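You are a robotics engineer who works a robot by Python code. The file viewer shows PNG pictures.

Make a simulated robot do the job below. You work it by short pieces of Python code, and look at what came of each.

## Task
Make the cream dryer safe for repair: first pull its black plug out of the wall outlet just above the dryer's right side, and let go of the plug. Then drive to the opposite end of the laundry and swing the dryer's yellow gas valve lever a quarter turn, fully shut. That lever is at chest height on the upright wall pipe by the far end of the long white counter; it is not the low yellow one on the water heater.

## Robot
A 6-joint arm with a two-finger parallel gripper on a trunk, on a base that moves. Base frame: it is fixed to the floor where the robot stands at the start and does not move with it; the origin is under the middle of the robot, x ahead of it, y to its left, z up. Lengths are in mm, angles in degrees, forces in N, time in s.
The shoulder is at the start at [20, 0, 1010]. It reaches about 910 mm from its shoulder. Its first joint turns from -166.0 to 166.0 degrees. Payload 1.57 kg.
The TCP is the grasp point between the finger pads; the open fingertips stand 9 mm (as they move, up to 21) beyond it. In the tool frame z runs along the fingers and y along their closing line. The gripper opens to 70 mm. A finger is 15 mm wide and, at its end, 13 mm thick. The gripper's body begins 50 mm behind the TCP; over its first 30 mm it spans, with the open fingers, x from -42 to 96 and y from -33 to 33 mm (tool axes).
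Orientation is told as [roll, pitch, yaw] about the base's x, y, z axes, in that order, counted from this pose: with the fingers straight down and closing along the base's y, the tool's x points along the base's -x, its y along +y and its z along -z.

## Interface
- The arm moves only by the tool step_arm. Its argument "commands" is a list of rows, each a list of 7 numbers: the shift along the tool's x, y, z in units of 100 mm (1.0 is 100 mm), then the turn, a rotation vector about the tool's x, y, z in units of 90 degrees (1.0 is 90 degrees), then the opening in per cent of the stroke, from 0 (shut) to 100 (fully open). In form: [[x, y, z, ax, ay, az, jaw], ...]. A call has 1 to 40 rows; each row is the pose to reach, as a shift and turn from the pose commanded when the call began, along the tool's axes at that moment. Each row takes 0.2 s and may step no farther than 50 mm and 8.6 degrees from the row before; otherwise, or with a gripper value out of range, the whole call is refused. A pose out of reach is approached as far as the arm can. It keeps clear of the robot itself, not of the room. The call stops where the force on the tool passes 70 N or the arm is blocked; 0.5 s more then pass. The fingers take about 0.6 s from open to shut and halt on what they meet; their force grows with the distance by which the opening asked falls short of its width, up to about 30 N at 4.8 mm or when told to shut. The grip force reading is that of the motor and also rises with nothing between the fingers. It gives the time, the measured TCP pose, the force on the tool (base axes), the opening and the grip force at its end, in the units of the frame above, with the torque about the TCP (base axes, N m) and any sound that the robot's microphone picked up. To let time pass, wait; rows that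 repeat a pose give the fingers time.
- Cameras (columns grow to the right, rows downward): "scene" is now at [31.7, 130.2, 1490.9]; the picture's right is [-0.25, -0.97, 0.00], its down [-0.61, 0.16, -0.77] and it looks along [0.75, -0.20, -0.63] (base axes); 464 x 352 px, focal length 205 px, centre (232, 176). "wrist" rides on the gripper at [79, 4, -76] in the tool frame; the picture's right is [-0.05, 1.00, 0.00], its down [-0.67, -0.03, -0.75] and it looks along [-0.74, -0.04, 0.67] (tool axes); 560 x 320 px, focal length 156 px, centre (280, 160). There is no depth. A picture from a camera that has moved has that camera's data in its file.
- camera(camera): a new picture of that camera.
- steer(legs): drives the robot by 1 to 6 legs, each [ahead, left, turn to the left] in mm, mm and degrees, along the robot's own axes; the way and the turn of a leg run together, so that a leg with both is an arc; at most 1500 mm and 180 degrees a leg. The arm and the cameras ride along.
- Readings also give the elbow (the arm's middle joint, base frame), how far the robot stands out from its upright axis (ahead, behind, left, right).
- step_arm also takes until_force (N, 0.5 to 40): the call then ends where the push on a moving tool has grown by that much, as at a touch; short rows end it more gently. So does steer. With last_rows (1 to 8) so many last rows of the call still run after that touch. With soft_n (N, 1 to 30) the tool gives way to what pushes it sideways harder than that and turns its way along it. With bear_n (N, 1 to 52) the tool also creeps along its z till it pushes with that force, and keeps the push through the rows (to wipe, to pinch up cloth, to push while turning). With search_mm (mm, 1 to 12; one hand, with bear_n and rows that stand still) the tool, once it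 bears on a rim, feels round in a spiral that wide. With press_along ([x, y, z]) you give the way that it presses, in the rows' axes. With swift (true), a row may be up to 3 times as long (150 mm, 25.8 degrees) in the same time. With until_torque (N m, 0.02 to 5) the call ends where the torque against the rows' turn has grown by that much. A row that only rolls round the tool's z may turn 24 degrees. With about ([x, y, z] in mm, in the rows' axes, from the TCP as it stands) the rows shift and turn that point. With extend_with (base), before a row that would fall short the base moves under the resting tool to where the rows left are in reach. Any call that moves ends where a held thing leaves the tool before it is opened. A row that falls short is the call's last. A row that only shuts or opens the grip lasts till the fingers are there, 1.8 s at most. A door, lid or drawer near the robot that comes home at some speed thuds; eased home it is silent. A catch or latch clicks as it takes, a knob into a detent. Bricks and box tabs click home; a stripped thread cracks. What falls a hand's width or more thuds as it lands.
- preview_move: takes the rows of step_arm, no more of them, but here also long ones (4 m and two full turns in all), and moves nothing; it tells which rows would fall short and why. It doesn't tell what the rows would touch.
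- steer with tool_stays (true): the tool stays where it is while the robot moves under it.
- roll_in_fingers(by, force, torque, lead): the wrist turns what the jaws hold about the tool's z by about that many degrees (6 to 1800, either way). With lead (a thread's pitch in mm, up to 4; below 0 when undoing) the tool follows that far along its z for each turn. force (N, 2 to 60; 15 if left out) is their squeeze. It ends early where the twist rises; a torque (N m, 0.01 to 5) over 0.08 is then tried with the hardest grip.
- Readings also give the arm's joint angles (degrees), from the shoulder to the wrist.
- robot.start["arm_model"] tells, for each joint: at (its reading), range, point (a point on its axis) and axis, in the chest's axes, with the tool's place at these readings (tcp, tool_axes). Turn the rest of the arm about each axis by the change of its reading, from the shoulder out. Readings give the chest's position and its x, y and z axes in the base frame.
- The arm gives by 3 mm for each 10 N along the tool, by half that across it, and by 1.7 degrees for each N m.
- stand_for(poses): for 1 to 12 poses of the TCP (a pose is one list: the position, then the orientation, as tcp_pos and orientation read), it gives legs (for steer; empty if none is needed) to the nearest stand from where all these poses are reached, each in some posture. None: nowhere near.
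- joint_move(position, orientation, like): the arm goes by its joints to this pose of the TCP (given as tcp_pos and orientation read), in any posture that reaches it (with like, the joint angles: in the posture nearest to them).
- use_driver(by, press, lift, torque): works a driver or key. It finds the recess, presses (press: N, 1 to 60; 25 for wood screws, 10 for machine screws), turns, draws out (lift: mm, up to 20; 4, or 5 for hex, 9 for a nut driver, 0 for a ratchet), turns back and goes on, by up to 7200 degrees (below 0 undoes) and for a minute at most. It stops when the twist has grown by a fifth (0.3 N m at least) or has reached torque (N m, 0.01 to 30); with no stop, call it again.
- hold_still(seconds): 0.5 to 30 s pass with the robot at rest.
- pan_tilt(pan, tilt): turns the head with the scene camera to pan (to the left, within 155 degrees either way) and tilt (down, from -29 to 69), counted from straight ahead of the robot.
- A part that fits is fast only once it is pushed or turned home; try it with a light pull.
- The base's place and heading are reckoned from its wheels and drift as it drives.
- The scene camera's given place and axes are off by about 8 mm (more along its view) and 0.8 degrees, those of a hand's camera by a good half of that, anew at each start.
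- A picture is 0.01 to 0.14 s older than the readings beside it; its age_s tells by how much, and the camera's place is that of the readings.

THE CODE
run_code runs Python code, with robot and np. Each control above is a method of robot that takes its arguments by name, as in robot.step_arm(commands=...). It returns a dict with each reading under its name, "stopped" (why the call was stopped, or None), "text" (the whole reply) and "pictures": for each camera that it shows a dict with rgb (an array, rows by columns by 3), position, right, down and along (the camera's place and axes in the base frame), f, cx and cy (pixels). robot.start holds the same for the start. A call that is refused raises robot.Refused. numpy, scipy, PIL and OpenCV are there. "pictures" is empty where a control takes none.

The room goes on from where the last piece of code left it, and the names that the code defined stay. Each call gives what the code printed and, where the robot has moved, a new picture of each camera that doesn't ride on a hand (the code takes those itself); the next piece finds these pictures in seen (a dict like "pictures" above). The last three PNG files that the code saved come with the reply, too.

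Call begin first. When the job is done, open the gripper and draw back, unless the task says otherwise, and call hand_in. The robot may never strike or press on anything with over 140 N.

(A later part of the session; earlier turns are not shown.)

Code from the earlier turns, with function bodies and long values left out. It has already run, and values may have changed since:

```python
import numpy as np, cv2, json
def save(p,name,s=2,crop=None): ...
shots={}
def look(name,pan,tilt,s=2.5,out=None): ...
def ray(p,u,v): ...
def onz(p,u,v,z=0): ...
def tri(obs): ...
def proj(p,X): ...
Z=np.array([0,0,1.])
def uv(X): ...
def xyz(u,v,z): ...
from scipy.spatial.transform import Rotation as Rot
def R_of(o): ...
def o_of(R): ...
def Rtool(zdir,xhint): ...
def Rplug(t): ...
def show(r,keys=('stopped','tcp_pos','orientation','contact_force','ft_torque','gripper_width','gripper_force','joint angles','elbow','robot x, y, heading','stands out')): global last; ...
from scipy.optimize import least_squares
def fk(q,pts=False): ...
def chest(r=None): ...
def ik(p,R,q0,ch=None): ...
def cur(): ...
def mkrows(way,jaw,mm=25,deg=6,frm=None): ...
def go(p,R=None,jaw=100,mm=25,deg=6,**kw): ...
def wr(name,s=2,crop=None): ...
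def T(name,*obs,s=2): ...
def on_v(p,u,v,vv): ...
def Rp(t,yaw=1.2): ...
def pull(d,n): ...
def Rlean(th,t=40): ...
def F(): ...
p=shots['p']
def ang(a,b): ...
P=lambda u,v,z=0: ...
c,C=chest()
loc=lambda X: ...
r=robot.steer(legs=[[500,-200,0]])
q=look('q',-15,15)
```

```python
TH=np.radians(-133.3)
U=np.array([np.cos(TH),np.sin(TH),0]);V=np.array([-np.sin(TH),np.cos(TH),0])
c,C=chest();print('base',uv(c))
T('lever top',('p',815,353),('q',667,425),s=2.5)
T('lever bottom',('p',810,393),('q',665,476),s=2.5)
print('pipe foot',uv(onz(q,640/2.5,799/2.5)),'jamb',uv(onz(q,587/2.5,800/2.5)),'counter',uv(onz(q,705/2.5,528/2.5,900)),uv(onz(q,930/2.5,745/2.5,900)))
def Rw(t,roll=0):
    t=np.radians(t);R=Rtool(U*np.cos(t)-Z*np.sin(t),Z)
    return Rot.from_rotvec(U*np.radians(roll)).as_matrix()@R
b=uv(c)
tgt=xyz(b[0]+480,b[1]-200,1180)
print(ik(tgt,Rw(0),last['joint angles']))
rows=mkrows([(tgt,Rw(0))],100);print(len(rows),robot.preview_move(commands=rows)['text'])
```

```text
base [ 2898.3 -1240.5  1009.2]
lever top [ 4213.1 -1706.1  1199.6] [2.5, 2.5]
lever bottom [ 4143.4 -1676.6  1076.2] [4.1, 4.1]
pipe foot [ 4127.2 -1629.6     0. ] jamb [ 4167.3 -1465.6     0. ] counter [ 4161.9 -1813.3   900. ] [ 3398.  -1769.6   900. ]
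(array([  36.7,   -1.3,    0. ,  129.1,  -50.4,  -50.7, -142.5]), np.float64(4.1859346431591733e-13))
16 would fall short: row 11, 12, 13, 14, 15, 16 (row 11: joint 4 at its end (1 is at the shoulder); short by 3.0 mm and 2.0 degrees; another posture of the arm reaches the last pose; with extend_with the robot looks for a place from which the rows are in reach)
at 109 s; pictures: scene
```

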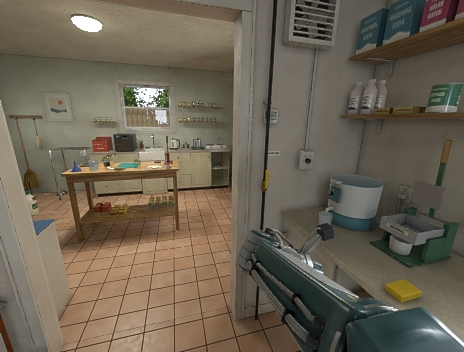

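```python
tgt=xyz(b[0]+560,b[1]-200,1180)
qq,e=ik(tgt,Rw(0,180),[30,10,0,110,-40,-45,30]);print(qq,e,o_of(Rw(0,180)))
q0=np.array(last['joint angles'])
for s in np.linspace(0,1,6):
    pp,RR,PP=fk(q0+(qq-q0)*s,True);print(pp+[0,0,1010],PP[5]+[0,0,1010])
Rt=Rw(2,180)
print(np.round(R_of(o_of(Rt))-Rt,3))
try:
    r=robot.joint_move(position=[float(x) for x in tgt],orientation=[float(x) for x in o_of(Rt)],like=[float(x) for x in qq]);show(r)
except robot.Refused as ex: print(ex)
print(cur()[1].T@np.stack([U,V,Z],1))
wr('v1')
```

```text
solution.py:74: UserWarning: Gimbal lock detected. Setting third angle to zero since it is not possible to uniquely determine all angles.
[ 29.9   8.5   0.  117.5 -44.2 -45.4  34.4] 1.6062203770245338e-13 [-133.3  -90.     0. ]
[ 321.9 -180.9 1197.6] [ 319.   -14.7 1291.9]
[ 396.5 -187.  1157.4] [ 339.2  -46.3 1273.3]
[ 462.9 -184.8 1133.8] [ 354.8  -81.4 1252.8]
[ 516.  -182.3 1131.2] [ 365.2 -119.5 1230.4]
[ 550.2 -186.3 1148.9] [ 369.9 -159.6 1206.4]
[ 559.6 -201.  1180.9] [ 368.5 -200.7 1180.7]
[[-0.  0.  0.]
 [-0.  0. -0.]
 [-0.  0.  0.]]
{'stopped': None, 'tcp_pos': [-3418.6, -1529.1, 1179.1], 'orientation': [-179.8, -88.1, 46.3], 'contact_force': [-0.3, 0.2, 0.1], 'ft_torque': [-0.01, 0.0, -0.02], 'gripper_width': 70.2, 'gripper_force': 0.1, 'joint angles': [29.7, 8.7, 0.0, 118.7, -41.4, -47.9, 31.7], 'elbow': [-2996.1, -1298.8, 1363.5], 'robot x, y, heading': [-2891.8, -1256.1, -133.2], 'stands out': [568.0, 365.0, 336.0, 329.0]}
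[[ 0. -0. -1.]
 [ 0.  1. -0.]
 [ 1. -0.  0.]]
at 113 s; pictures: scene, v1.png
```

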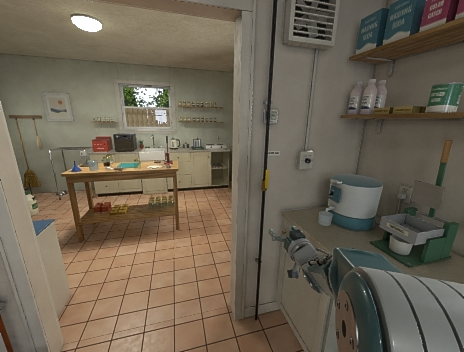

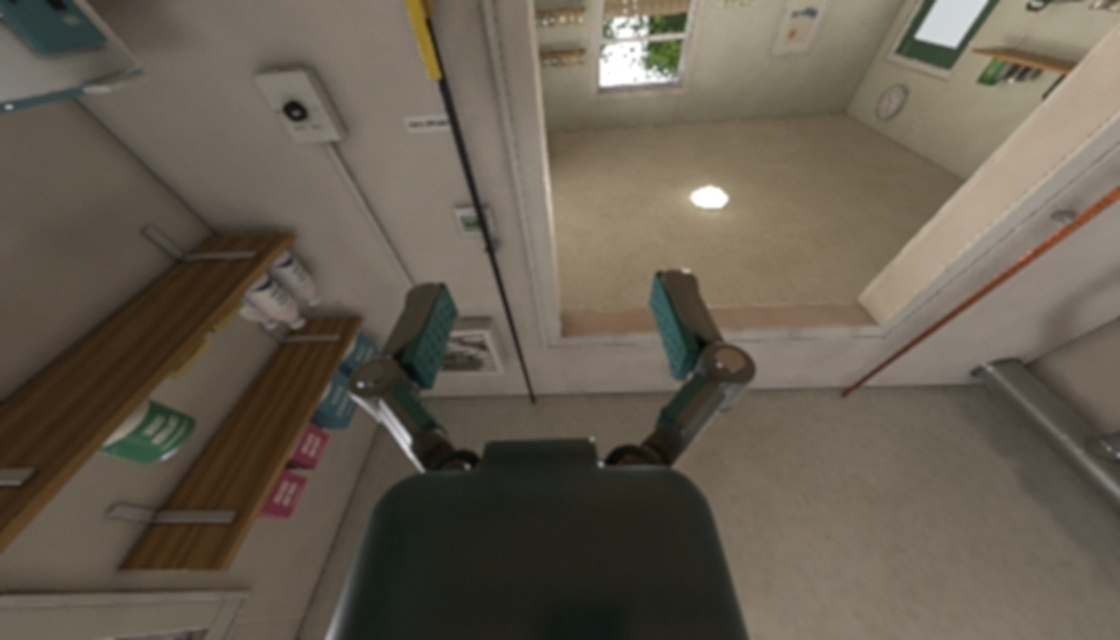

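```python
import warnings;warnings.filterwarnings('ignore')
go(xyz(b[0]+560,b[1]-220,1080),Rt)
r=robot.steer(legs=[[470,-80,0]]);show(r);b=uv(chest()[0]);print(b)
r1=look('r',-25,25);save(r1,'z.png',6,(170,110,290,240))
wr('v2')
```

```text
{'stopped': None, 'tcp_pos': [-3435.8, -1515.0, 1081.6], 'orientation': [179.7, -88.1, 47.4], 'contact_force': [0.8, 0.6, -0.6], 'ft_torque': [0.05, -0.02, -0.03], 'gripper_width': 70.2, 'gripper_force': 0.1, 'joint angles': [32.5, 20.7, 0.0, 121.6, -38.2, -60.9, 22.2], 'elbow': [-3064.0, -1314.3, 1331.8], 'robot x, y, heading': [-2891.9, -1256.1, -133.2], 'stands out': [569.0, 364.0, 336.0, 329.0]}
  >> ["joints allow a turn about the tool's z of: [150.0, -190.0]"]
   uv [ 3458.9 -1461.5  1081.6]
{'stopped': None, 'tcp_pos': [-3807.8, -1799.1, 1080.6], 'orientation': [179.6, -88.1, 47.4], 'contact_force': [0.6, -0.2, 0.0], 'ft_torque': [-0.01, -0.02, -0.04], 'gripper_width': 70.2, 'gripper_force': 0.1, 'joint angles': [32.5, 20.6, 0.0, 121.7, -38.1, -60.8, 22.2], 'elbow': [-3436.2, -1598.6, 1337.8], 'robot x, y, heading': [-3266.1, -1542.3, -133.0], 'stands out': [569.0, 370.0, 335.0, 331.0]}
[ 3362.8 -1317.1  1009. ]
r None [-3206.8 -1643.5  1511.4] [-0.8 -0.3 -0.4]
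at 119 s; pictures: scene, r.png, z.png, v2.png
```

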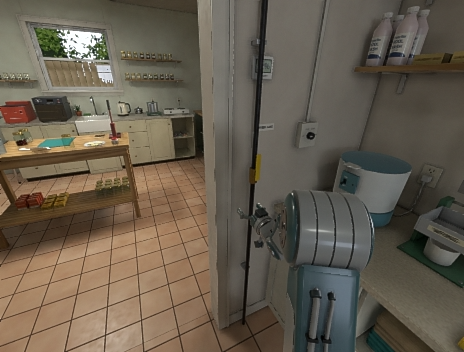

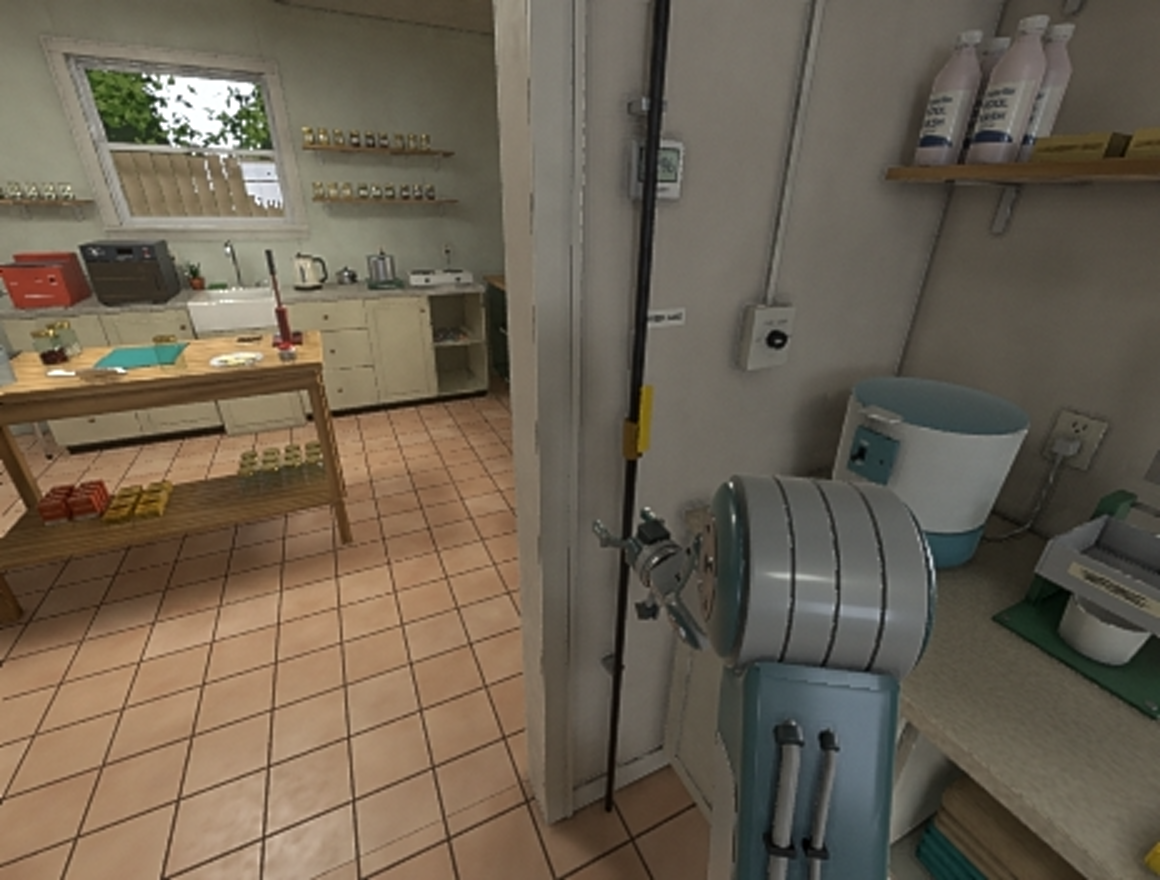

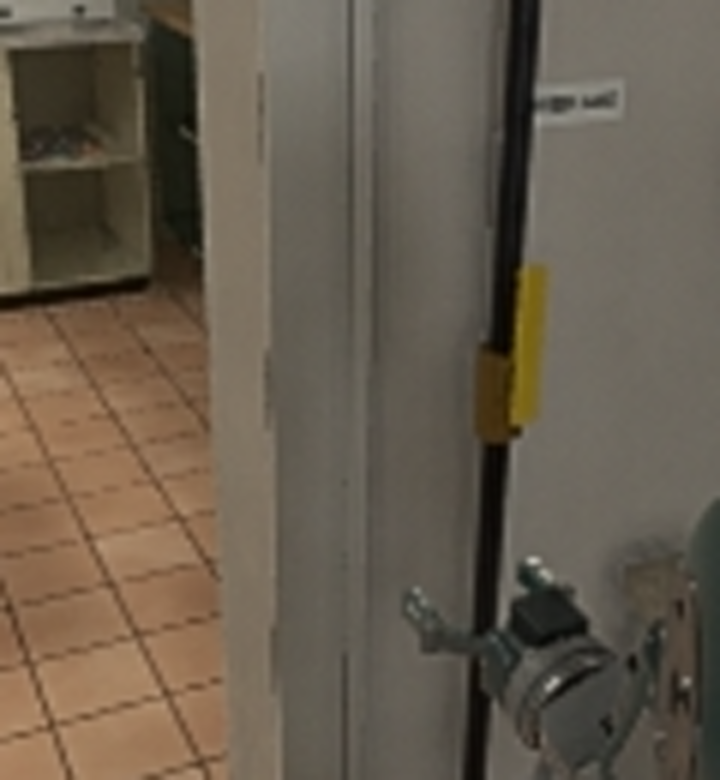

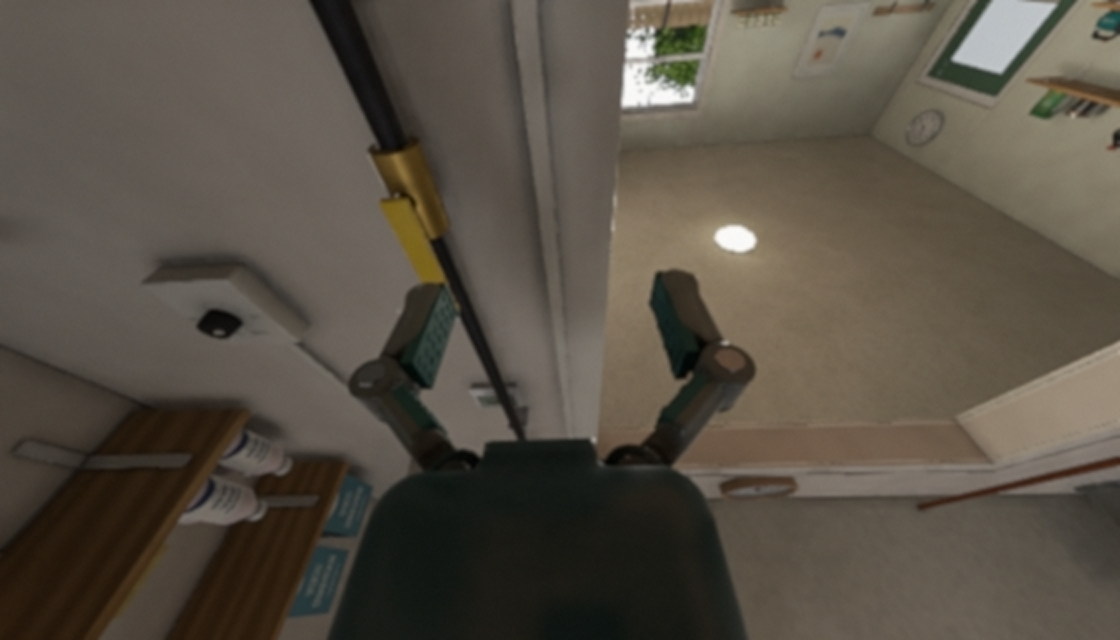

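```python
X,e=tri([(shots['r'],257.2,180.5),(shots['v2'],197,102)]);print('lever bottom',uv(X),e)
X,e=tri([(shots['r'],252.3,183.5),(shots['v2'],197,74)]);print('body bottom',uv(X),e)
print(uv(cur()[0]))
go(xyz(3960,-1640,1150),Rt,mm=20)
wr('v3')
go(xyz(3980,-1710,1180),Rt,mm=20)
wr('v4')
```

```text
lever bottom [ 4069.  -1652.9  1114.5] [10.6, 10.6]
body bottom [ 4100.4 -1649.5  1086.9] [11.9, 11.9]
[ 3920.8 -1537.4  1080.6]
{'stopped': None, 'tcp_pos': [-3910.9, -1759.6, 1152.9], 'orientation': [178.8, -88.1, 48.0], 'contact_force': [-0.3, 1.0, 1.0], 'ft_torque': [-0.01, -0.05, 0.01], 'gripper_width': 70.2, 'gripper_force': 0.0, 'joint angles': [39.9, 25.3, 0.0, 99.6, -54.1, -52.6, 41.7], 'elbow': [-3465.6, -1580.4, 1320.3], 'robot x, y, heading': [-3266.2, -1542.4, -133.0], 'stands out': [608.0, 370.0, 335.0, 383.0]}
  >> ["joints allow a turn about the tool's z of: [130.0, -210.0]"]
   uv [ 3962.8 -1639.5  1152.9]
{'stopped': None, 'tcp_pos': [-3972.8, -1723.6, 1177.7], 'orientation': [178.0, -88.2, 48.5], 'contact_force': [-0.4, 0.8, 0.3], 'ft_torque': [0.0, 0.0, 0.01], 'gripper_width': 70.2, 'gripper_force': 0.0, 'joint angles': [44.1, 32.1, 0.0, 84.0, -63.4, -50.8, 53.5], 'elbow': [-3498.1, -1569.8, 1296.2], 'robot x, y, heading': [-3266.2, -1542.3, -133.0], 'stands out': [625.0, 370.0, 335.0, 452.0]}
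  >> ["joints allow a turn about the tool's z of: [120.0, -220.0]"]
   uv [ 3979.  -1709.2  1177.7]
at 123 s; pictures: scene, v3.png, v4.png
```

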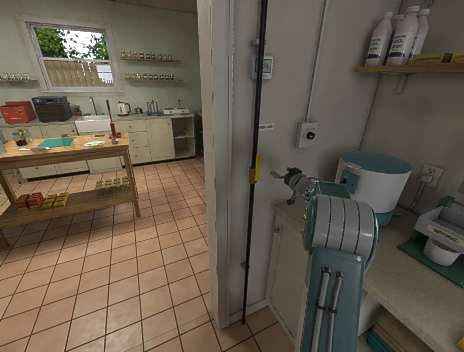

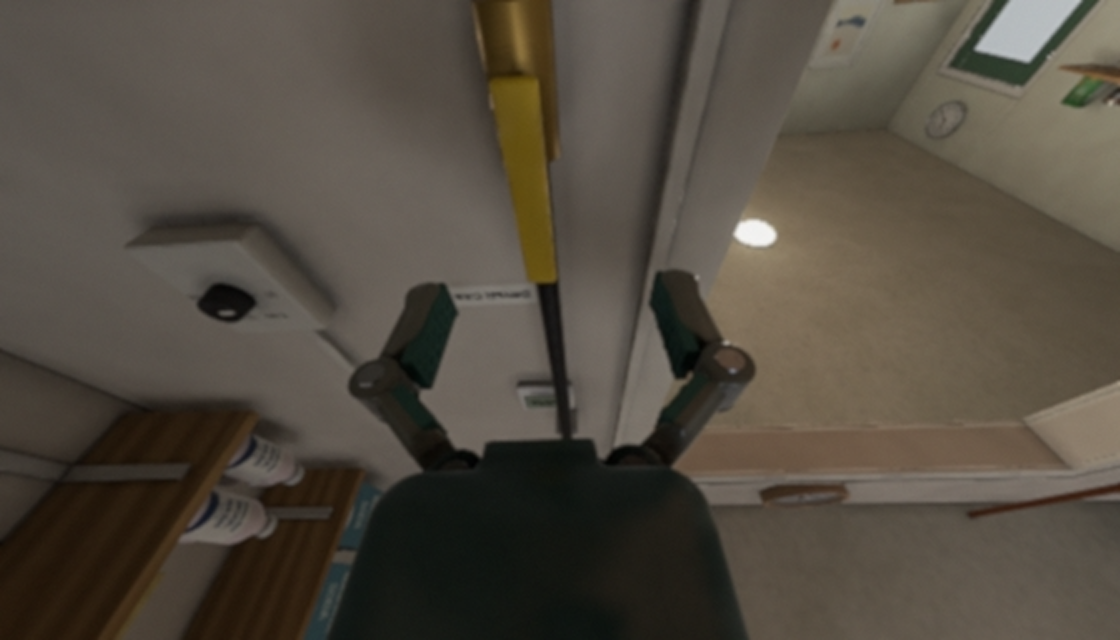

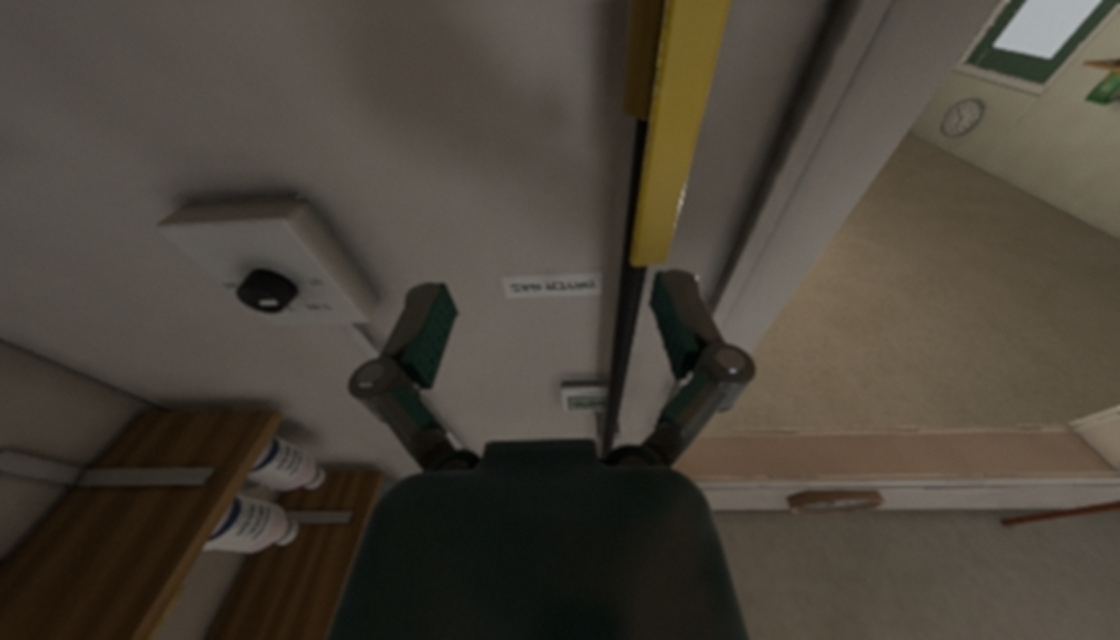

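```python
T('top a',('v3',529,282),('v4',632,265));T('top b',('v3',556,281),('v4',666,262))
T('bot a',('v2',380,201),('v3',490,81));T('bot b',('v2',408,197),('v3',538,79))
go(xyz(3990,-1730,1130),Rw(25,180),mm=20,deg=4)
p=wr('v5');print(uv(p['position']))
go(xyz(3990,-1650,1110),Rw(25,180),mm=20,deg=4)
p=wr('v6');print(uv(p['position']))
go(xyz(4010,-1565,1130),Rw(25,180),mm=20,deg=4)
p=wr('v7');print(uv(p['position']))
```

```text
top a [ 4059.8 -1665.7  1229. ] [1.5, 1.5]
top b [ 4056.8 -1645.4  1225.7] [2.0, 2.0]
bot a [ 4055.3 -1666.   1107.5] [0.3, 0.3]
bot b [ 4057.5 -1645.7  1107.6] [0.6, 0.6]
{'stopped': None, 'tcp_pos': [-3997.3, -1715.9, 1130.2], 'orientation': [-179.4, -64.7, 46.4], 'contact_force': [0.0, 0.8, -0.6], 'ft_torque': [0.0, 0.03, -0.01], 'gripper_width': 70.2, 'gripper_force': 0.0, 'joint angles': [43.7, 46.5, 0.0, 79.8, -40.6, -74.2, 35.2], 'elbow': [-3566.5, -1572.8, 1231.9], 'robot x, y, heading': [-3266.2, -1542.3, -133.0], 'stands out': [639.0, 370.0, 335.0, 470.0]}
  >> ["joints allow a turn about the tool's z of: [130.0, -200.0]"]
   uv [ 3990.2 -1732.3  1130.2]
[ 3955.5 -1728.   1026.7]
{'stopped': None, 'tcp_pos': [-3937.7, -1773.2, 1109.4], 'orientation': [-180.1, -65.0, 46.6], 'contact_force': [-1.1, 0.3, 0.2], 'ft_torque': [-0.05, 0.02, 0.0], 'gripper_width': 70.2, 'gripper_force': 0.1, 'joint angles': [37.4, 41.1, 0.0, 94.2, -34.1, -78.2, 25.8], 'elbow': [-3542.1, -1601.6, 1256.4], 'robot x, y, heading': [-3266.2, -1542.3, -133.0], 'stands out': [639.0, 370.0, 335.0, 385.0]}
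  >> ["joints allow a turn about the tool's z of: [140.0, -190.0]"]
   uv [ 3991.  -1649.7  1109.4]
[ 3954.9 -1643.3  1005.3]
{'stopped': None, 'tcp_pos': [-3887.8, -1846.0, 1127.1], 'orientation': [-180.0, -65.0, 46.6], 'contact_force': [-0.5, 0.0, 0.3], 'ft_torque': [-0.06, -0.01, 0.01], 'gripper_width': 70.2, 'gripper_force': 0.0, 'joint angles': [28.6, 35.6, 0.0, 100.8, -26.4, -76.1, 19.7], 'elbow': [-3508.2, -1632.2, 1279.1], 'robot x, y, heading': [-3266.2, -1542.3, -133.0], 'stands out': [659.0, 370.0, 335.0, 331.0]}
  >> ["joints allow a turn about the tool's z of: [150.0, -190.0]"]
   uv [ 4009.8 -1563.4  1127.1]
[ 3973.9 -1560.8  1023.8]
at 128 s; pictures: scene, v5.png, v6.png, v7.png
```

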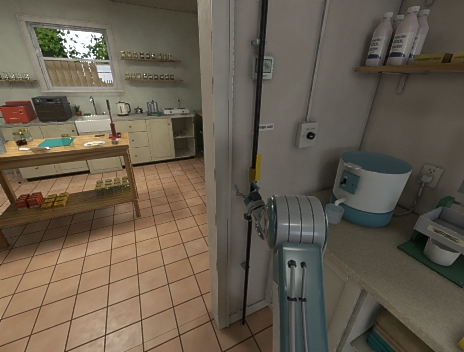

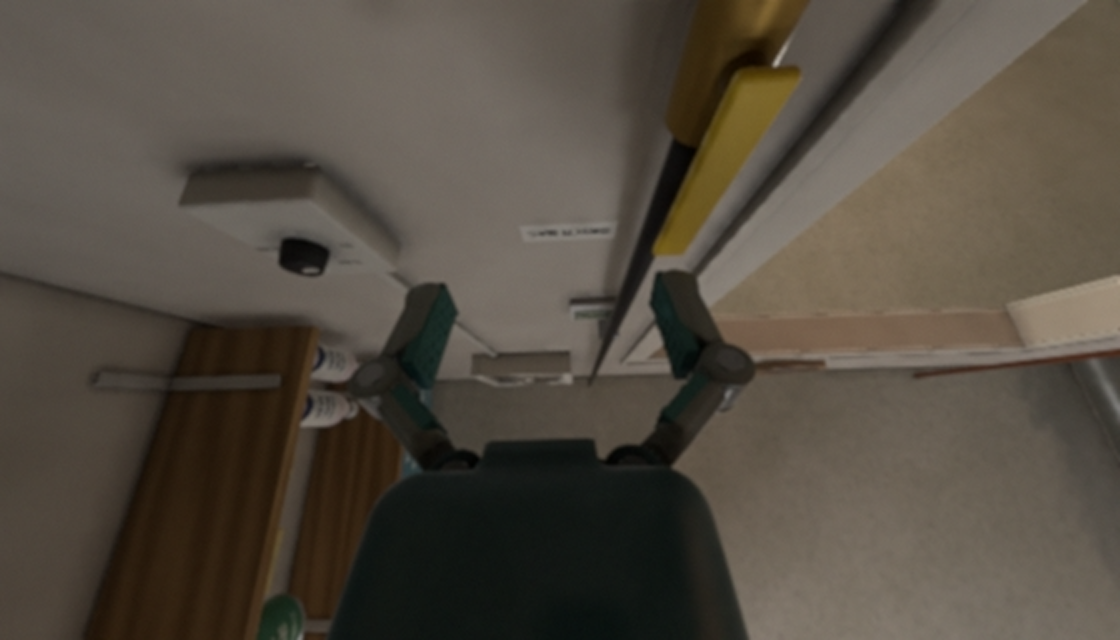

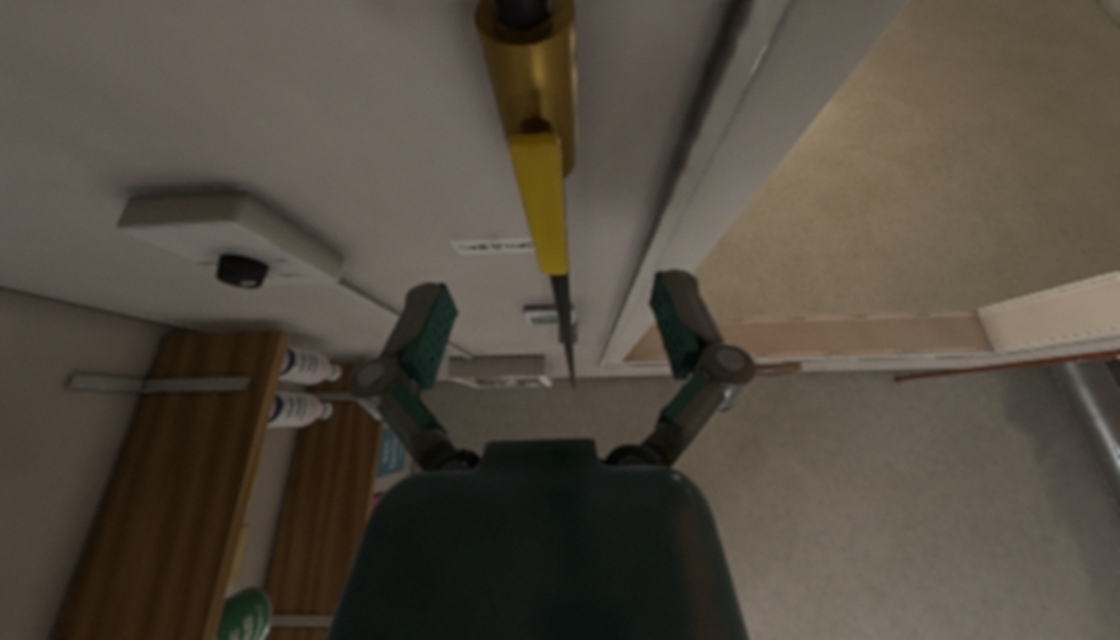

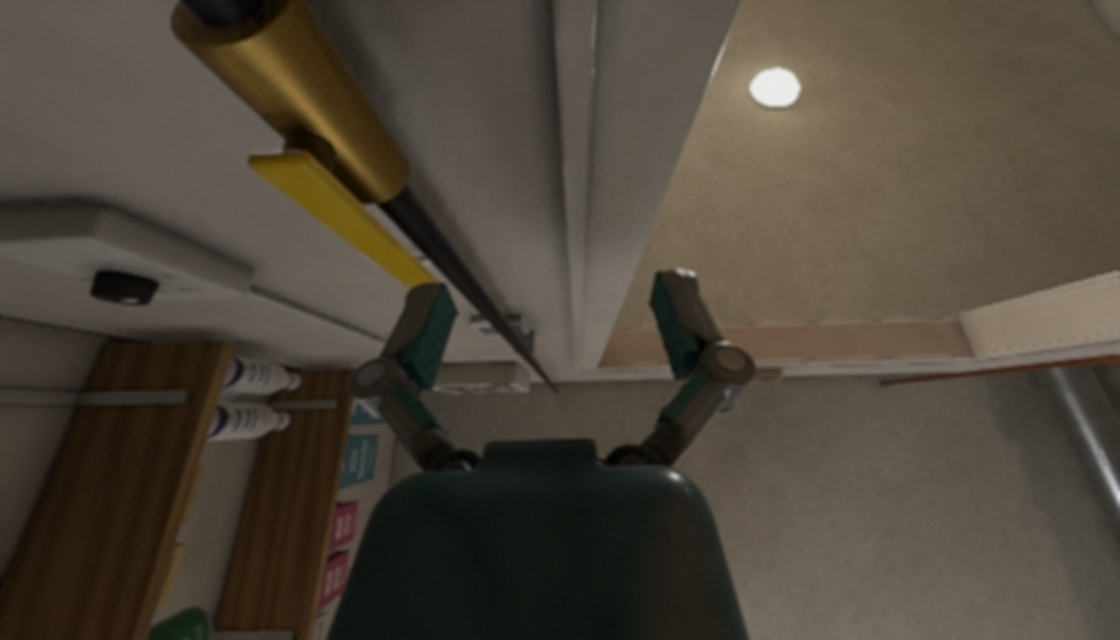

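```python
T('top a',('v3',529,282),('v4',632,265),('v5',654,255),('v6',542,274));T('top b',('v3',556,281),('v4',666,262),('v5',682,254),('v6',567,273))
T('bot a',('v2',380,201),('v3',490,81),('v5',742,72),('v6',508,139),('v7',249,163));T('bot b',('v2',408,197),('v3',538,79),('v5',800,71),('v6',558,137),('v7',302,159))
T('body bottom centre',('v6',525,8),('v7',228,2),('v2',395,147))
def Rv(t,roll=0):
    t=np.radians(t);R=Rtool(U*np.cos(t)-Z*np.sin(t),-Z)
    return Rot.from_rotvec(U*np.radians(roll)).as_matrix()@R
print(ik(xyz(3990,-1590,1150),Rv(25),last['joint angles']),ik(xyz(3990,-1720,1150),Rv(25),last['joint angles']))
go(xyz(4000,-1580,1140),Rv(25),mm=20,deg=4)
p=wr('v8');print(uv(p['position']))
go(xyz(4000,-1730,1140),Rv(25),mm=20,deg=4)
p=wr('v9');print(uv(p['position']))
```

```text
top a [ 4062.  -1666.   1230.7] [1.7, 1.5, 0.7, 0.5]
top b [ 4061.2 -1645.7  1229.3] [2.3, 2.5, 1.3, 0.8]
bot a [ 4060.8 -1668.2  1106.5] [3.6, 2.0, 2.5, 3.0, 2.7]
bot b [ 4061.1 -1647.9  1106.6] [2.1, 3.3, 1.9, 2.6, 3.9]
body bottom centre [ 4091.8 -1657.2  1081.3] [3.2, 2.2, 4.8]
(array([  32.2,   21.3,    0. ,   90.8, -102.1,  -29.5,   88.9]), np.float64(3.899906835472593e-13)) (array([  42.9,   34.4,    0. ,   70. , -111.5,  -41.5,   96.3]), np.float64(2.435867432238384e-13))
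{'stopped': None, 'tcp_pos': [-3895.1, -1825.4, 1145.0], 'orientation': [0.0, -64.8, -133.2], 'contact_force': [0.2, 0.5, -0.3], 'ft_torque': [-0.01, 0.0, 0.01], 'gripper_width': 70.2, 'gripper_force': 0.0, 'joint angles': [31.0, 22.1, 0.0, 90.8, -100.8, -28.4, 87.9], 'elbow': [-3442.9, -1600.1, 1331.4], 'robot x, y, heading': [-3266.2, -1542.3, -133.0], 'stands out': [648.0, 370.0, 335.0, 331.0]}
  >> ["joints allow a turn about the tool's z of: [80.0, -260.0]"]
   uv [ 3999.8 -1582.9  1145. ]
[ 3895.8 -1577.9  1103.8]
{'stopped': None, 'tcp_pos': [-3999.8, -1725.4, 1137.5], 'orientation': [0.0, -65.2, -133.6], 'contact_force': [-0.4, -0.7, -0.9], 'ft_torque': [0.0, 0.0, 0.02], 'gripper_width': 70.2, 'gripper_force': 0.0, 'joint angles': [42.9, 36.8, 0.0, 68.4, -110.4, -41.0, 95.2], 'elbow': [-3524.0, -1572.3, 1276.4], 'robot x, y, heading': [-3266.2, -1542.3, -133.0], 'stands out': [648.0, 370.0, 335.0, 465.0]}
  >> ["joints allow a turn about the tool's z of: [70.0, -260.0]"]
   uv [ 3998.8 -1727.6  1137.5]
[ 3896.4 -1724.   1099.1]
at 134 s; pictures: scene, v8.png, v9.png
```

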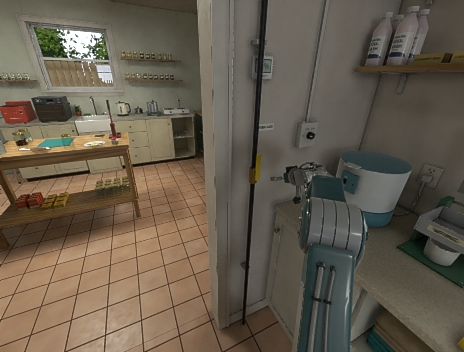

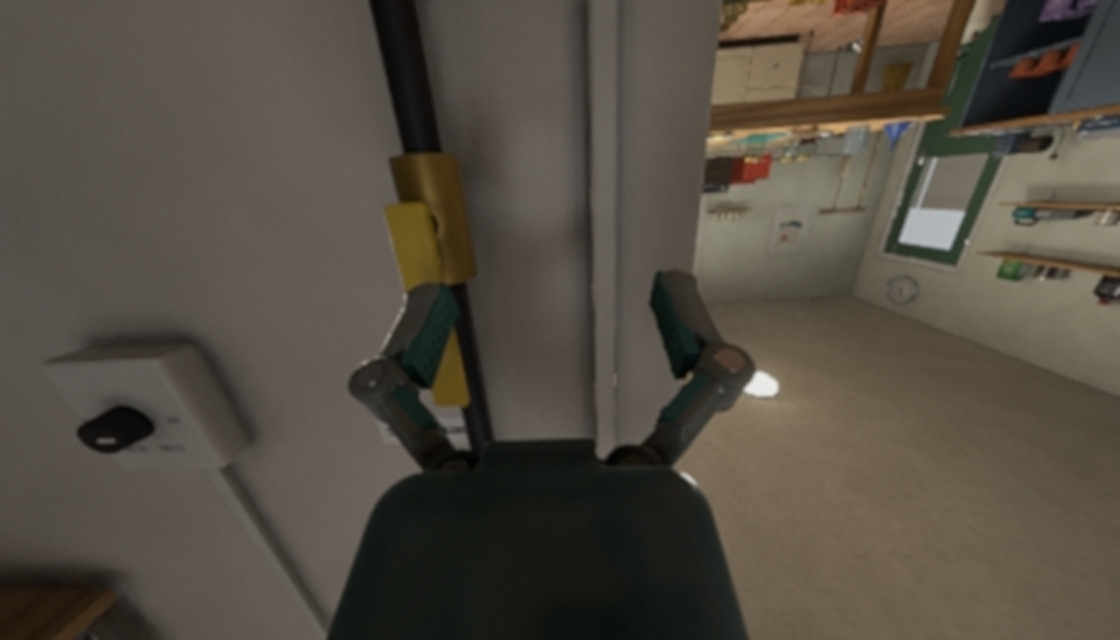

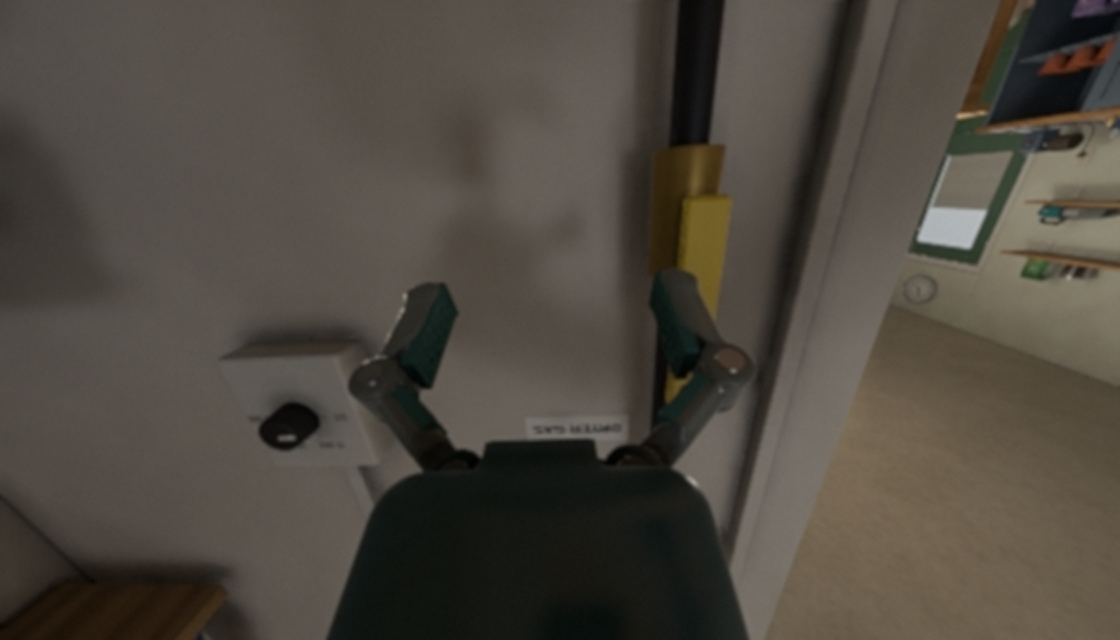

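```python
obs={
'topa':[('v3',529,282),('v4',632,265),('v5',654,255),('v6',542,274),('v8',434,407)],
'topb':[('v3',556,281),('v4',666,262),('v5',682,254),('v6',567,273),('v8',466,405)],
'bota':[('v2',380,201),('v3',490,82),('v5',744,73),('v6',508,140),('v7',249,163),('v8',385,207),('v9',686,198)],
'botb':[('v2',406,198),('v3',538,80),('v5',800,72),('v6',558,138),('v7',300,160),('v8',425,204),('v9',732,196)],
'knob':[('v2',218,329),('v3',227,313),('v4',269,302),('v5',311,270),('v6',248,283),('v7',131,301),('v8',106,440),('v9',287,438)],
'boxc':[('v2',144,281),('v3',126,245),('v4',160,224),('v5',180,205),('v6',118,226),('v8',45,362),('v9',219,358)],
'lamp':[('v2',735,238),('v3',755,233),('v7',775,88),('v8',760,385)],
'clock':[('v2',925,127),('v3',946,119),('v4',962,117),('v8',902,290),('v9',920,289)],
}
def corr(p,x):
    Rc=np.stack([p['right'],p['down'],p['along']],1)
    R2=Rc@Rot.from_rotvec(np.radians(x[3:6])).as_matrix()
    return dict(p,position=p['position']+Rc@x[:3],right=R2[:,0],down=R2[:,1],along=R2[:,2])
names=list(obs)
X0=np.concatenate([tri([(shots[k],u/2,v/2) for k,u,v in obs[n]])[0] for n in names])
def res(x):
    o=[]
    for j,n in enumerate(names):
        for k,u,v in obs[n]:
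            o+=list((proj(corr(shots[k],x[:6]),x[6+3*j:9+3*j])-np.array([u,v])/2)/1.5)
    return np.r_[o,x[:3]/4,x[3:6]/0.5]
s=least_squares(res,np.r_[np.zeros(6),X0]);cx=s.x[:6]
print(cx,np.sqrt(np.mean(s.fun**2)))
for j,n in enumerate(names): print(n,uv(X0[3*j:3*j+3]),uv(s.x[6+3*j:9+3*j]))
def on_u(p,u,v,uu):
    d=ray(p,u,v);t=(uu-p['position']@U)/(d@U);return uv(p['position']+t*d)
for k,pts in [('v8',[(425,154),(460,283),(435,220)]),('v9',[(690,145),(652,268)]),('v7',[(310,147),(228,2)]),('v6',[(536,126),(525,8)])]:
    for u,v in pts: print(k,u,v,[on_u(corr(shots[k],cx),u/2,v/2,uu) for uu in (4076,4085,4094)])
save(shots['v8'],'z.png',8,(180,65,250,150));save(shots['v7'],'z2.png',6,(80,0,230,120))
```

```text
[ 0.2 -0.   5.1  0.7 -0.2  0.4] 0.7616277972999612
topa [ 4060.1 -1666.7  1229.1] [ 4062.4 -1667.4  1228.2]
topb [ 4059.9 -1646.3  1228.5] [ 4062.4 -1647.2  1227.8]
bota [ 4060.3 -1668.1  1106.9] [ 4062.6 -1667.8  1107.9]
botb [ 4059.7 -1647.9  1106.6] [ 4062.1 -1648.4  1108.1]
knob [ 4082.8 -1958.6  1272.2] [ 4086.8 -1954.7  1268.6]
boxc [ 4114.2 -2020.6  1216.1] [ 4115.6 -2013.   1211.4]
lamp [5706.  -347.8 2390.4] [5918.  -219.2 2526. ]
clock [6985.5 1745.4 2217.3] [7244.2 2010.7 2299.7]
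v8 425 154 [array([ 4076. , -1648.3,  1083.5]), array([ 4085. , -1651.9,  1082.4]), array([ 4094. , -1655.5,  1081.2])]
v8 460 283 [array([ 4076. , -1642.6,  1150.9]), array([ 4085. , -1645.9,  1153.3]), array([ 4094. , -1649.2,  1155.6])]
v8 435 220 [array([ 4076. , -1649.9,  1115.3]), array([ 4085. , -1653.6,  1115.8]), array([ 4094. , -1657.3,  1116.2])]
v9 690 145 [array([ 4076. , -1664.3,  1084. ]), array([ 4085. , -1661.2,  1083.1]), array([ 4094. , -1658.1,  1082.2])]
v9 652 268 [array([ 4076. , -1679.2,  1144.2]), array([ 4085. , -1676.9,  1146.4]), array([ 4094. , -1674.6,  1148.7])]
v7 310 147 [array([ 4076. , -1657.5,  1116.2]), array([ 4085. , -1666.2,  1124. ]), array([ 4094. , -1674.9,  1131.8])]
v7 228 2 [array([ 4076. , -1642.9,  1074. ]), array([ 4085. , -1650.2,  1078.1]), array([ 4094. , -1657.6,  1082.2])]
v6 536 126 [array([ 4076. , -1656. ,  1111.7]), array([ 4085. , -1657. ,  1119.4]), array([ 4094. , -1657.9,  1127. ])]
v6 525 8 [array([ 4076. , -1654.2,  1071.5]), array([ 4085. , -1655. ,  1076.2]), array([ 4094. , -1655.9,  1080.8])]
at 134 s; pictures: z.png, z2.png
```

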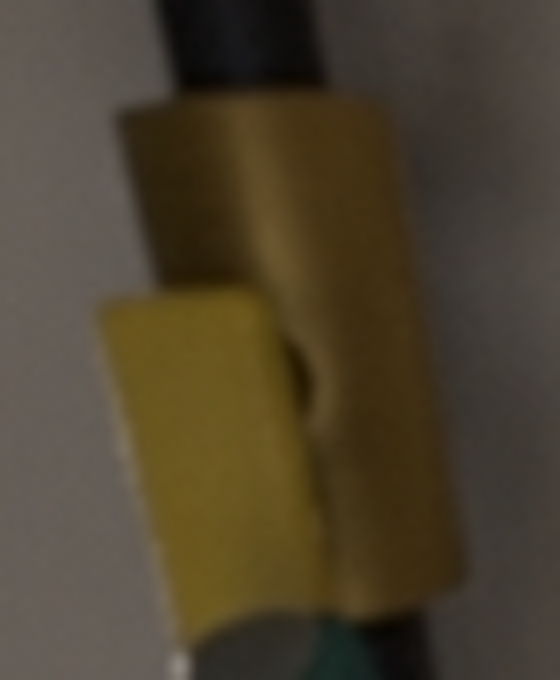

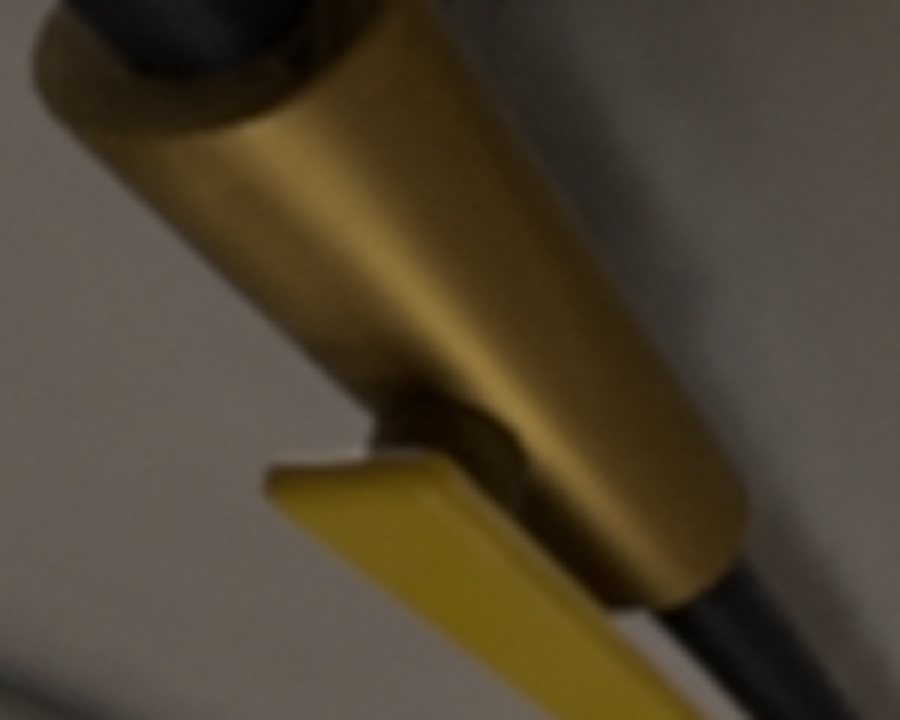

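```python
PV,PZ,RG=-1655.5,1117.5,82
go(xyz(4000,PV,PZ+RG),Rv(0),jaw=62,mm=15,deg=4)
def arc(a,u=4056,r=None):
    r=r or RG
    return xyz(u,PV-r*np.sin(np.radians(a)),PZ+r*np.cos(np.radians(a))),Rv(0,a)
for sg in (1,-1):
    way=[arc(0)]+[arc(sg*a) for a in range(5,96,5)]
    print(sg,robot.preview_move(commands=mkrows(way,60))['text'])
    qq=last['joint angles']
    for a in (0,30,60,95):
        qq,e=ik(*arc(sg*a),qq);print(a,qq,round(e,1))
go(xyz(4025,PV,PZ+RG),Rv(0),jaw=62,mm=8,until_force=5)
p=wr('v10')
for X in (xyz(4062,-1657.5,1228),xyz(4062,-1657.5,1200)): print(proj(corr(p,cx),X)*2)
```

```text
{'stopped': None, 'tcp_pos': [-3947.6, -1775.5, 1199.8], 'orientation': [93.8, -89.8, 132.9], 'contact_force': [1.0, -0.7, -0.5], 'ft_torque': [-0.01, 0.0, -0.03], 'gripper_width': 42.8, 'gripper_force': 0.0, 'joint angles': [38.6, 27.3, 0.0, 86.8, -62.7, -44.5, 54.3], 'elbow': [-3474.9, -1586.1, 1315.0], 'robot x, y, heading': [-3266.2, -1542.3, -133.0], 'stands out': [654.0, 370.0, 335.0, 399.0]}
  >> ["joints allow a turn about the tool's z of: [110.0, -220.0]"]
   uv [ 3999.5 -1655.3  1199.8]
1 every row is in reach
0 [ 35.1  35.    0.   74.2 -64.8 -39.3  58.7] 0.0
30 [ 38.2  39.8   0.   67.7 -69.  -41.4  92.8] 0.0
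60 [ 40.3  44.6   0.   64.1 -69.2 -43.7 122.3] 0.0
95 [ 41.1  48.4   0.   65.  -65.4 -46.2 151.5] 0.0
-1 every row is in reach
0 [ 35.1  35.    0.   74.2 -64.8 -39.3  58.7] 0.0
30 [ 31.7  31.7   0.   81.4 -57.4 -38.5  20.7] 0.0
60 [ 29.   31.    0.   87.6 -49.  -39.8 -18.5] 0.0
95 [ 28.   33.7   0.   91.6 -42.5 -43.9 -61.6] 0.0
{'stopped': None, 'tcp_pos': [-3965.7, -1792.9, 1198.6], 'orientation': [81.9, -89.8, 144.8], 'contact_force': [0.5, -0.2, 0.0], 'ft_torque': [-0.01, 0.06, 0.0], 'gripper_width': 42.8, 'gripper_force': 0.1, 'joint angles': [37.0, 30.6, 0.0, 81.8, -63.0, -42.4, 55.6], 'elbow': [-3491.4, -1594.7, 1299.8], 'robot x, y, heading': [-3266.2, -1542.3, -133.0], 'stands out': [680.0, 370.0, 335.0, 400.0]}
  >> ["joints allow a turn about the tool's z of: [110.0, -220.0]"]
   uv [ 4024.6 -1656.5  1198.6]
[558.3 297.5]
[553.7 249.3]
at 137 s; pictures: scene, v10.png
```

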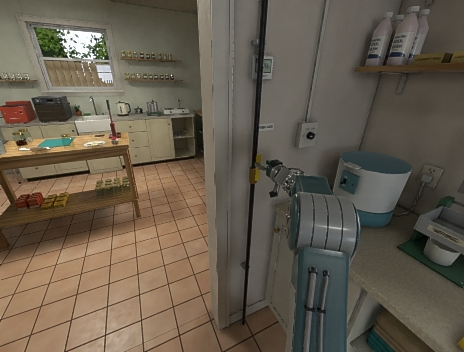

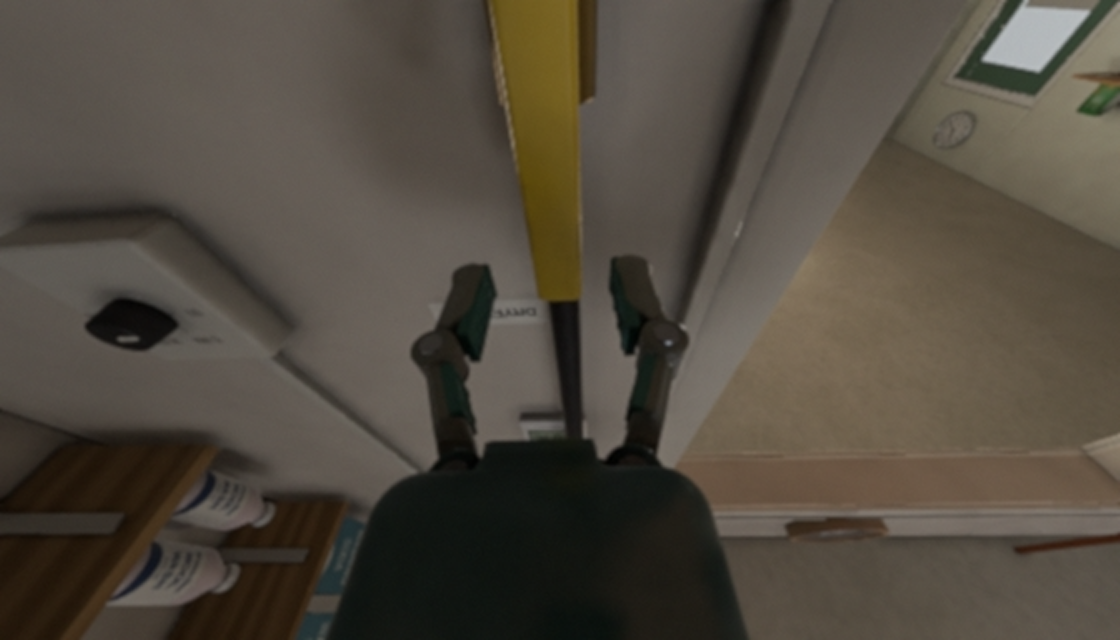

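```python
go(xyz(4054,-1656,PZ+RG),Rv(0),jaw=62,mm=5,until_force=4)
p=wr('v11')
r=robot.step_arm(commands=[[0,0,0,0,0,0,45],[0,0,0,0,0,0,35],[0,0,0,0,0,0,0],[0,0,0,0,0,0,0],[0,0,0,0,0,0,0]]);show(r);print(uv(cur()[0]),uv(np.array(r['contact_force'])))
p=wr('v12')
```

```text
{'stopped': None, 'tcp_pos': [-3986.5, -1815.0, 1202.7], 'orientation': [-108.4, -89.6, -24.9], 'contact_force': [0.3, 0.5, -0.4], 'ft_torque': [0.0, 0.0, -0.01], 'gripper_width': 42.8, 'gripper_force': 0.0, 'joint angles': [35.3, 34.7, 0.0, 74.8, -64.5, -39.8, 57.9], 'elbow': [-3508.9, -1602.0, 1286.0], 'robot x, y, heading': [-3266.2, -1542.3, -133.0], 'stands out': [710.0, 370.0, 335.0, 400.0]}
  >> ["joints allow a turn about the tool's z of: [110.0, -230.0]"]
   uv [ 4054.9 -1656.5  1202.7]
{'stopped': None, 'tcp_pos': [-3985.1, -1814.5, 1201.8], 'orientation': [18.9, -89.8, -151.9], 'contact_force': [3.3, -1.6, 0.1], 'ft_torque': [-0.14, -0.32, 0.24], 'gripper_width': 21.9, 'gripper_force': 29.9, 'joint angles': [35.3, 34.6, 0.0, 74.7, -65.0, -39.7, 58.8], 'elbow': [-3508.9, -1602.0, 1286.0], 'robot x, y, heading': [-3266.2, -1542.3, -133.0], 'stands out': [713.0, 370.0, 335.0, 400.0]}
  >> ['mean force: [1.43, -0.67, -0.14]', "joints allow a turn about the tool's z of: [110.0, -230.0]"]
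[ 4053.6 -1655.8  1201.8] [-1.1  3.5  0.1]
at 141 s; pictures: scene, v11.png, v12.png
```

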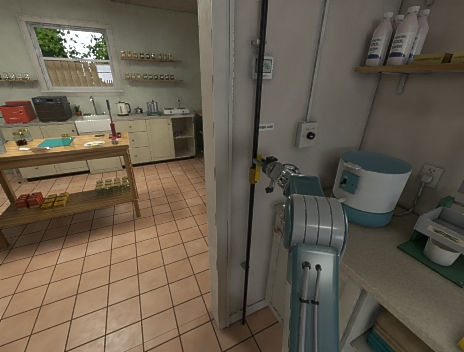

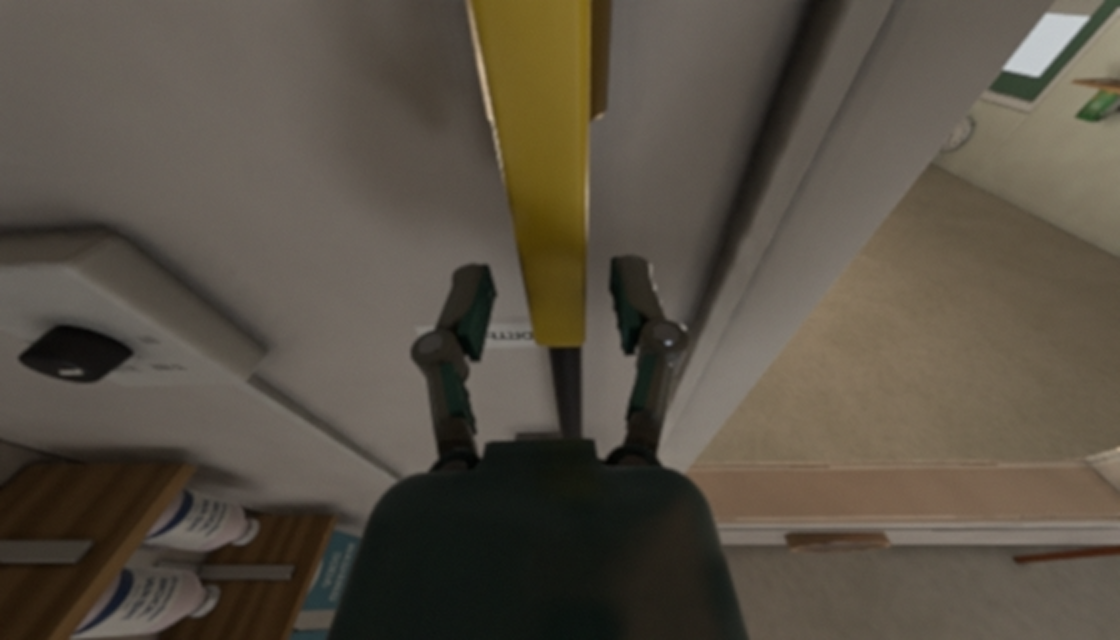

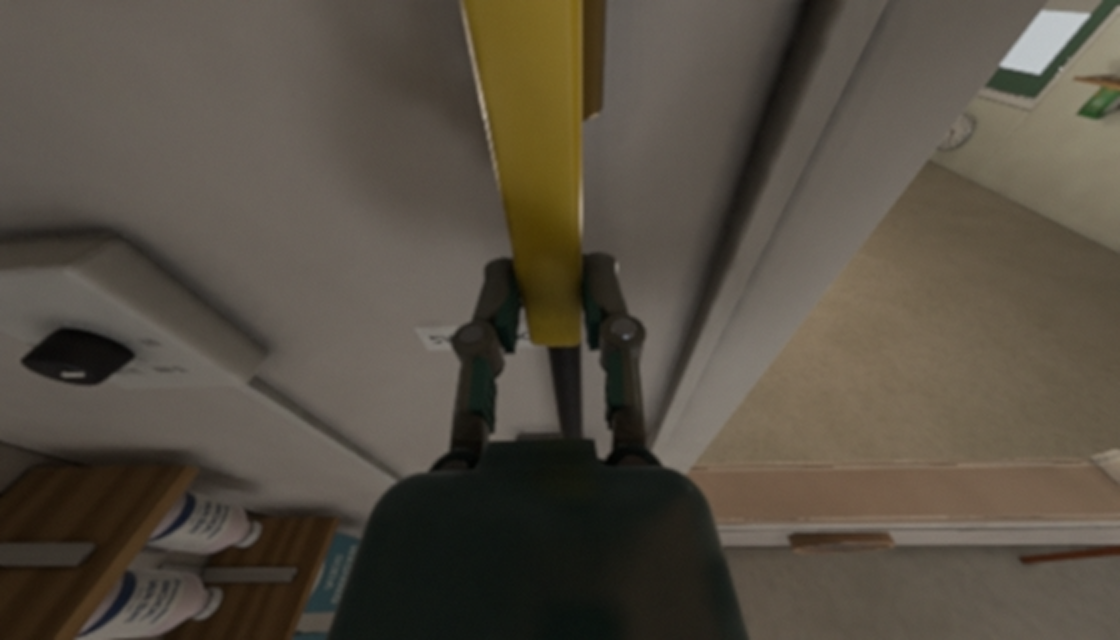

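```python
def state():
    p,R=cur();q=uv(p);x=R[:,0]
    roll=np.degrees(np.arctan2(x@V,-x@Z))
    print('tcp',q,'pos angle %.1f r %.1f roll %.1f'%(np.degrees(np.arctan2(-(q[1]-PV),q[2]-PZ)),np.hypot(q[1]-PV,q[2]-PZ),roll),'F tool',R.T@np.array(last['contact_force']),'T tool',np.round(R.T@np.array(last['ft_torque'])*1000))
def turn(d,n,uf=20,rad=84):
    r=robot.step_arm(commands=[[0,0,0,0,0,d*k/n/90,0] for k in range(1,n+1)],about=[rad,0,0],until_force=uf)
    show(r,('stopped','gripper_width','gripper_force','joint angles'));state();return r
state()
turn(10,5,uf=18)
p=wr('v13')
```

```text
tcp [ 4053.6 -1655.8  1201.8] pos angle 0.2 r 84.3 roll 0.1 F tool [-0.1  3.5 -1.1] T tool [-241.  116.  329.]
{'stopped': None, 'gripper_width': 21.7, 'gripper_force': 29.7, 'joint angles': [36.5, 36.1, 0.0, 72.4, -67.1, -40.7, 70.5]}
  >> ["joints allow a turn about the tool's z of: [100.0, -240.0]"]
tcp [ 4054.3 -1668.5  1200.2] pos angle 8.9 r 83.7 roll 9.6 F tool [1.  5.8 2.6] T tool [-146.  154.    5.]
at 142 s; pictures: scene, v13.png
```

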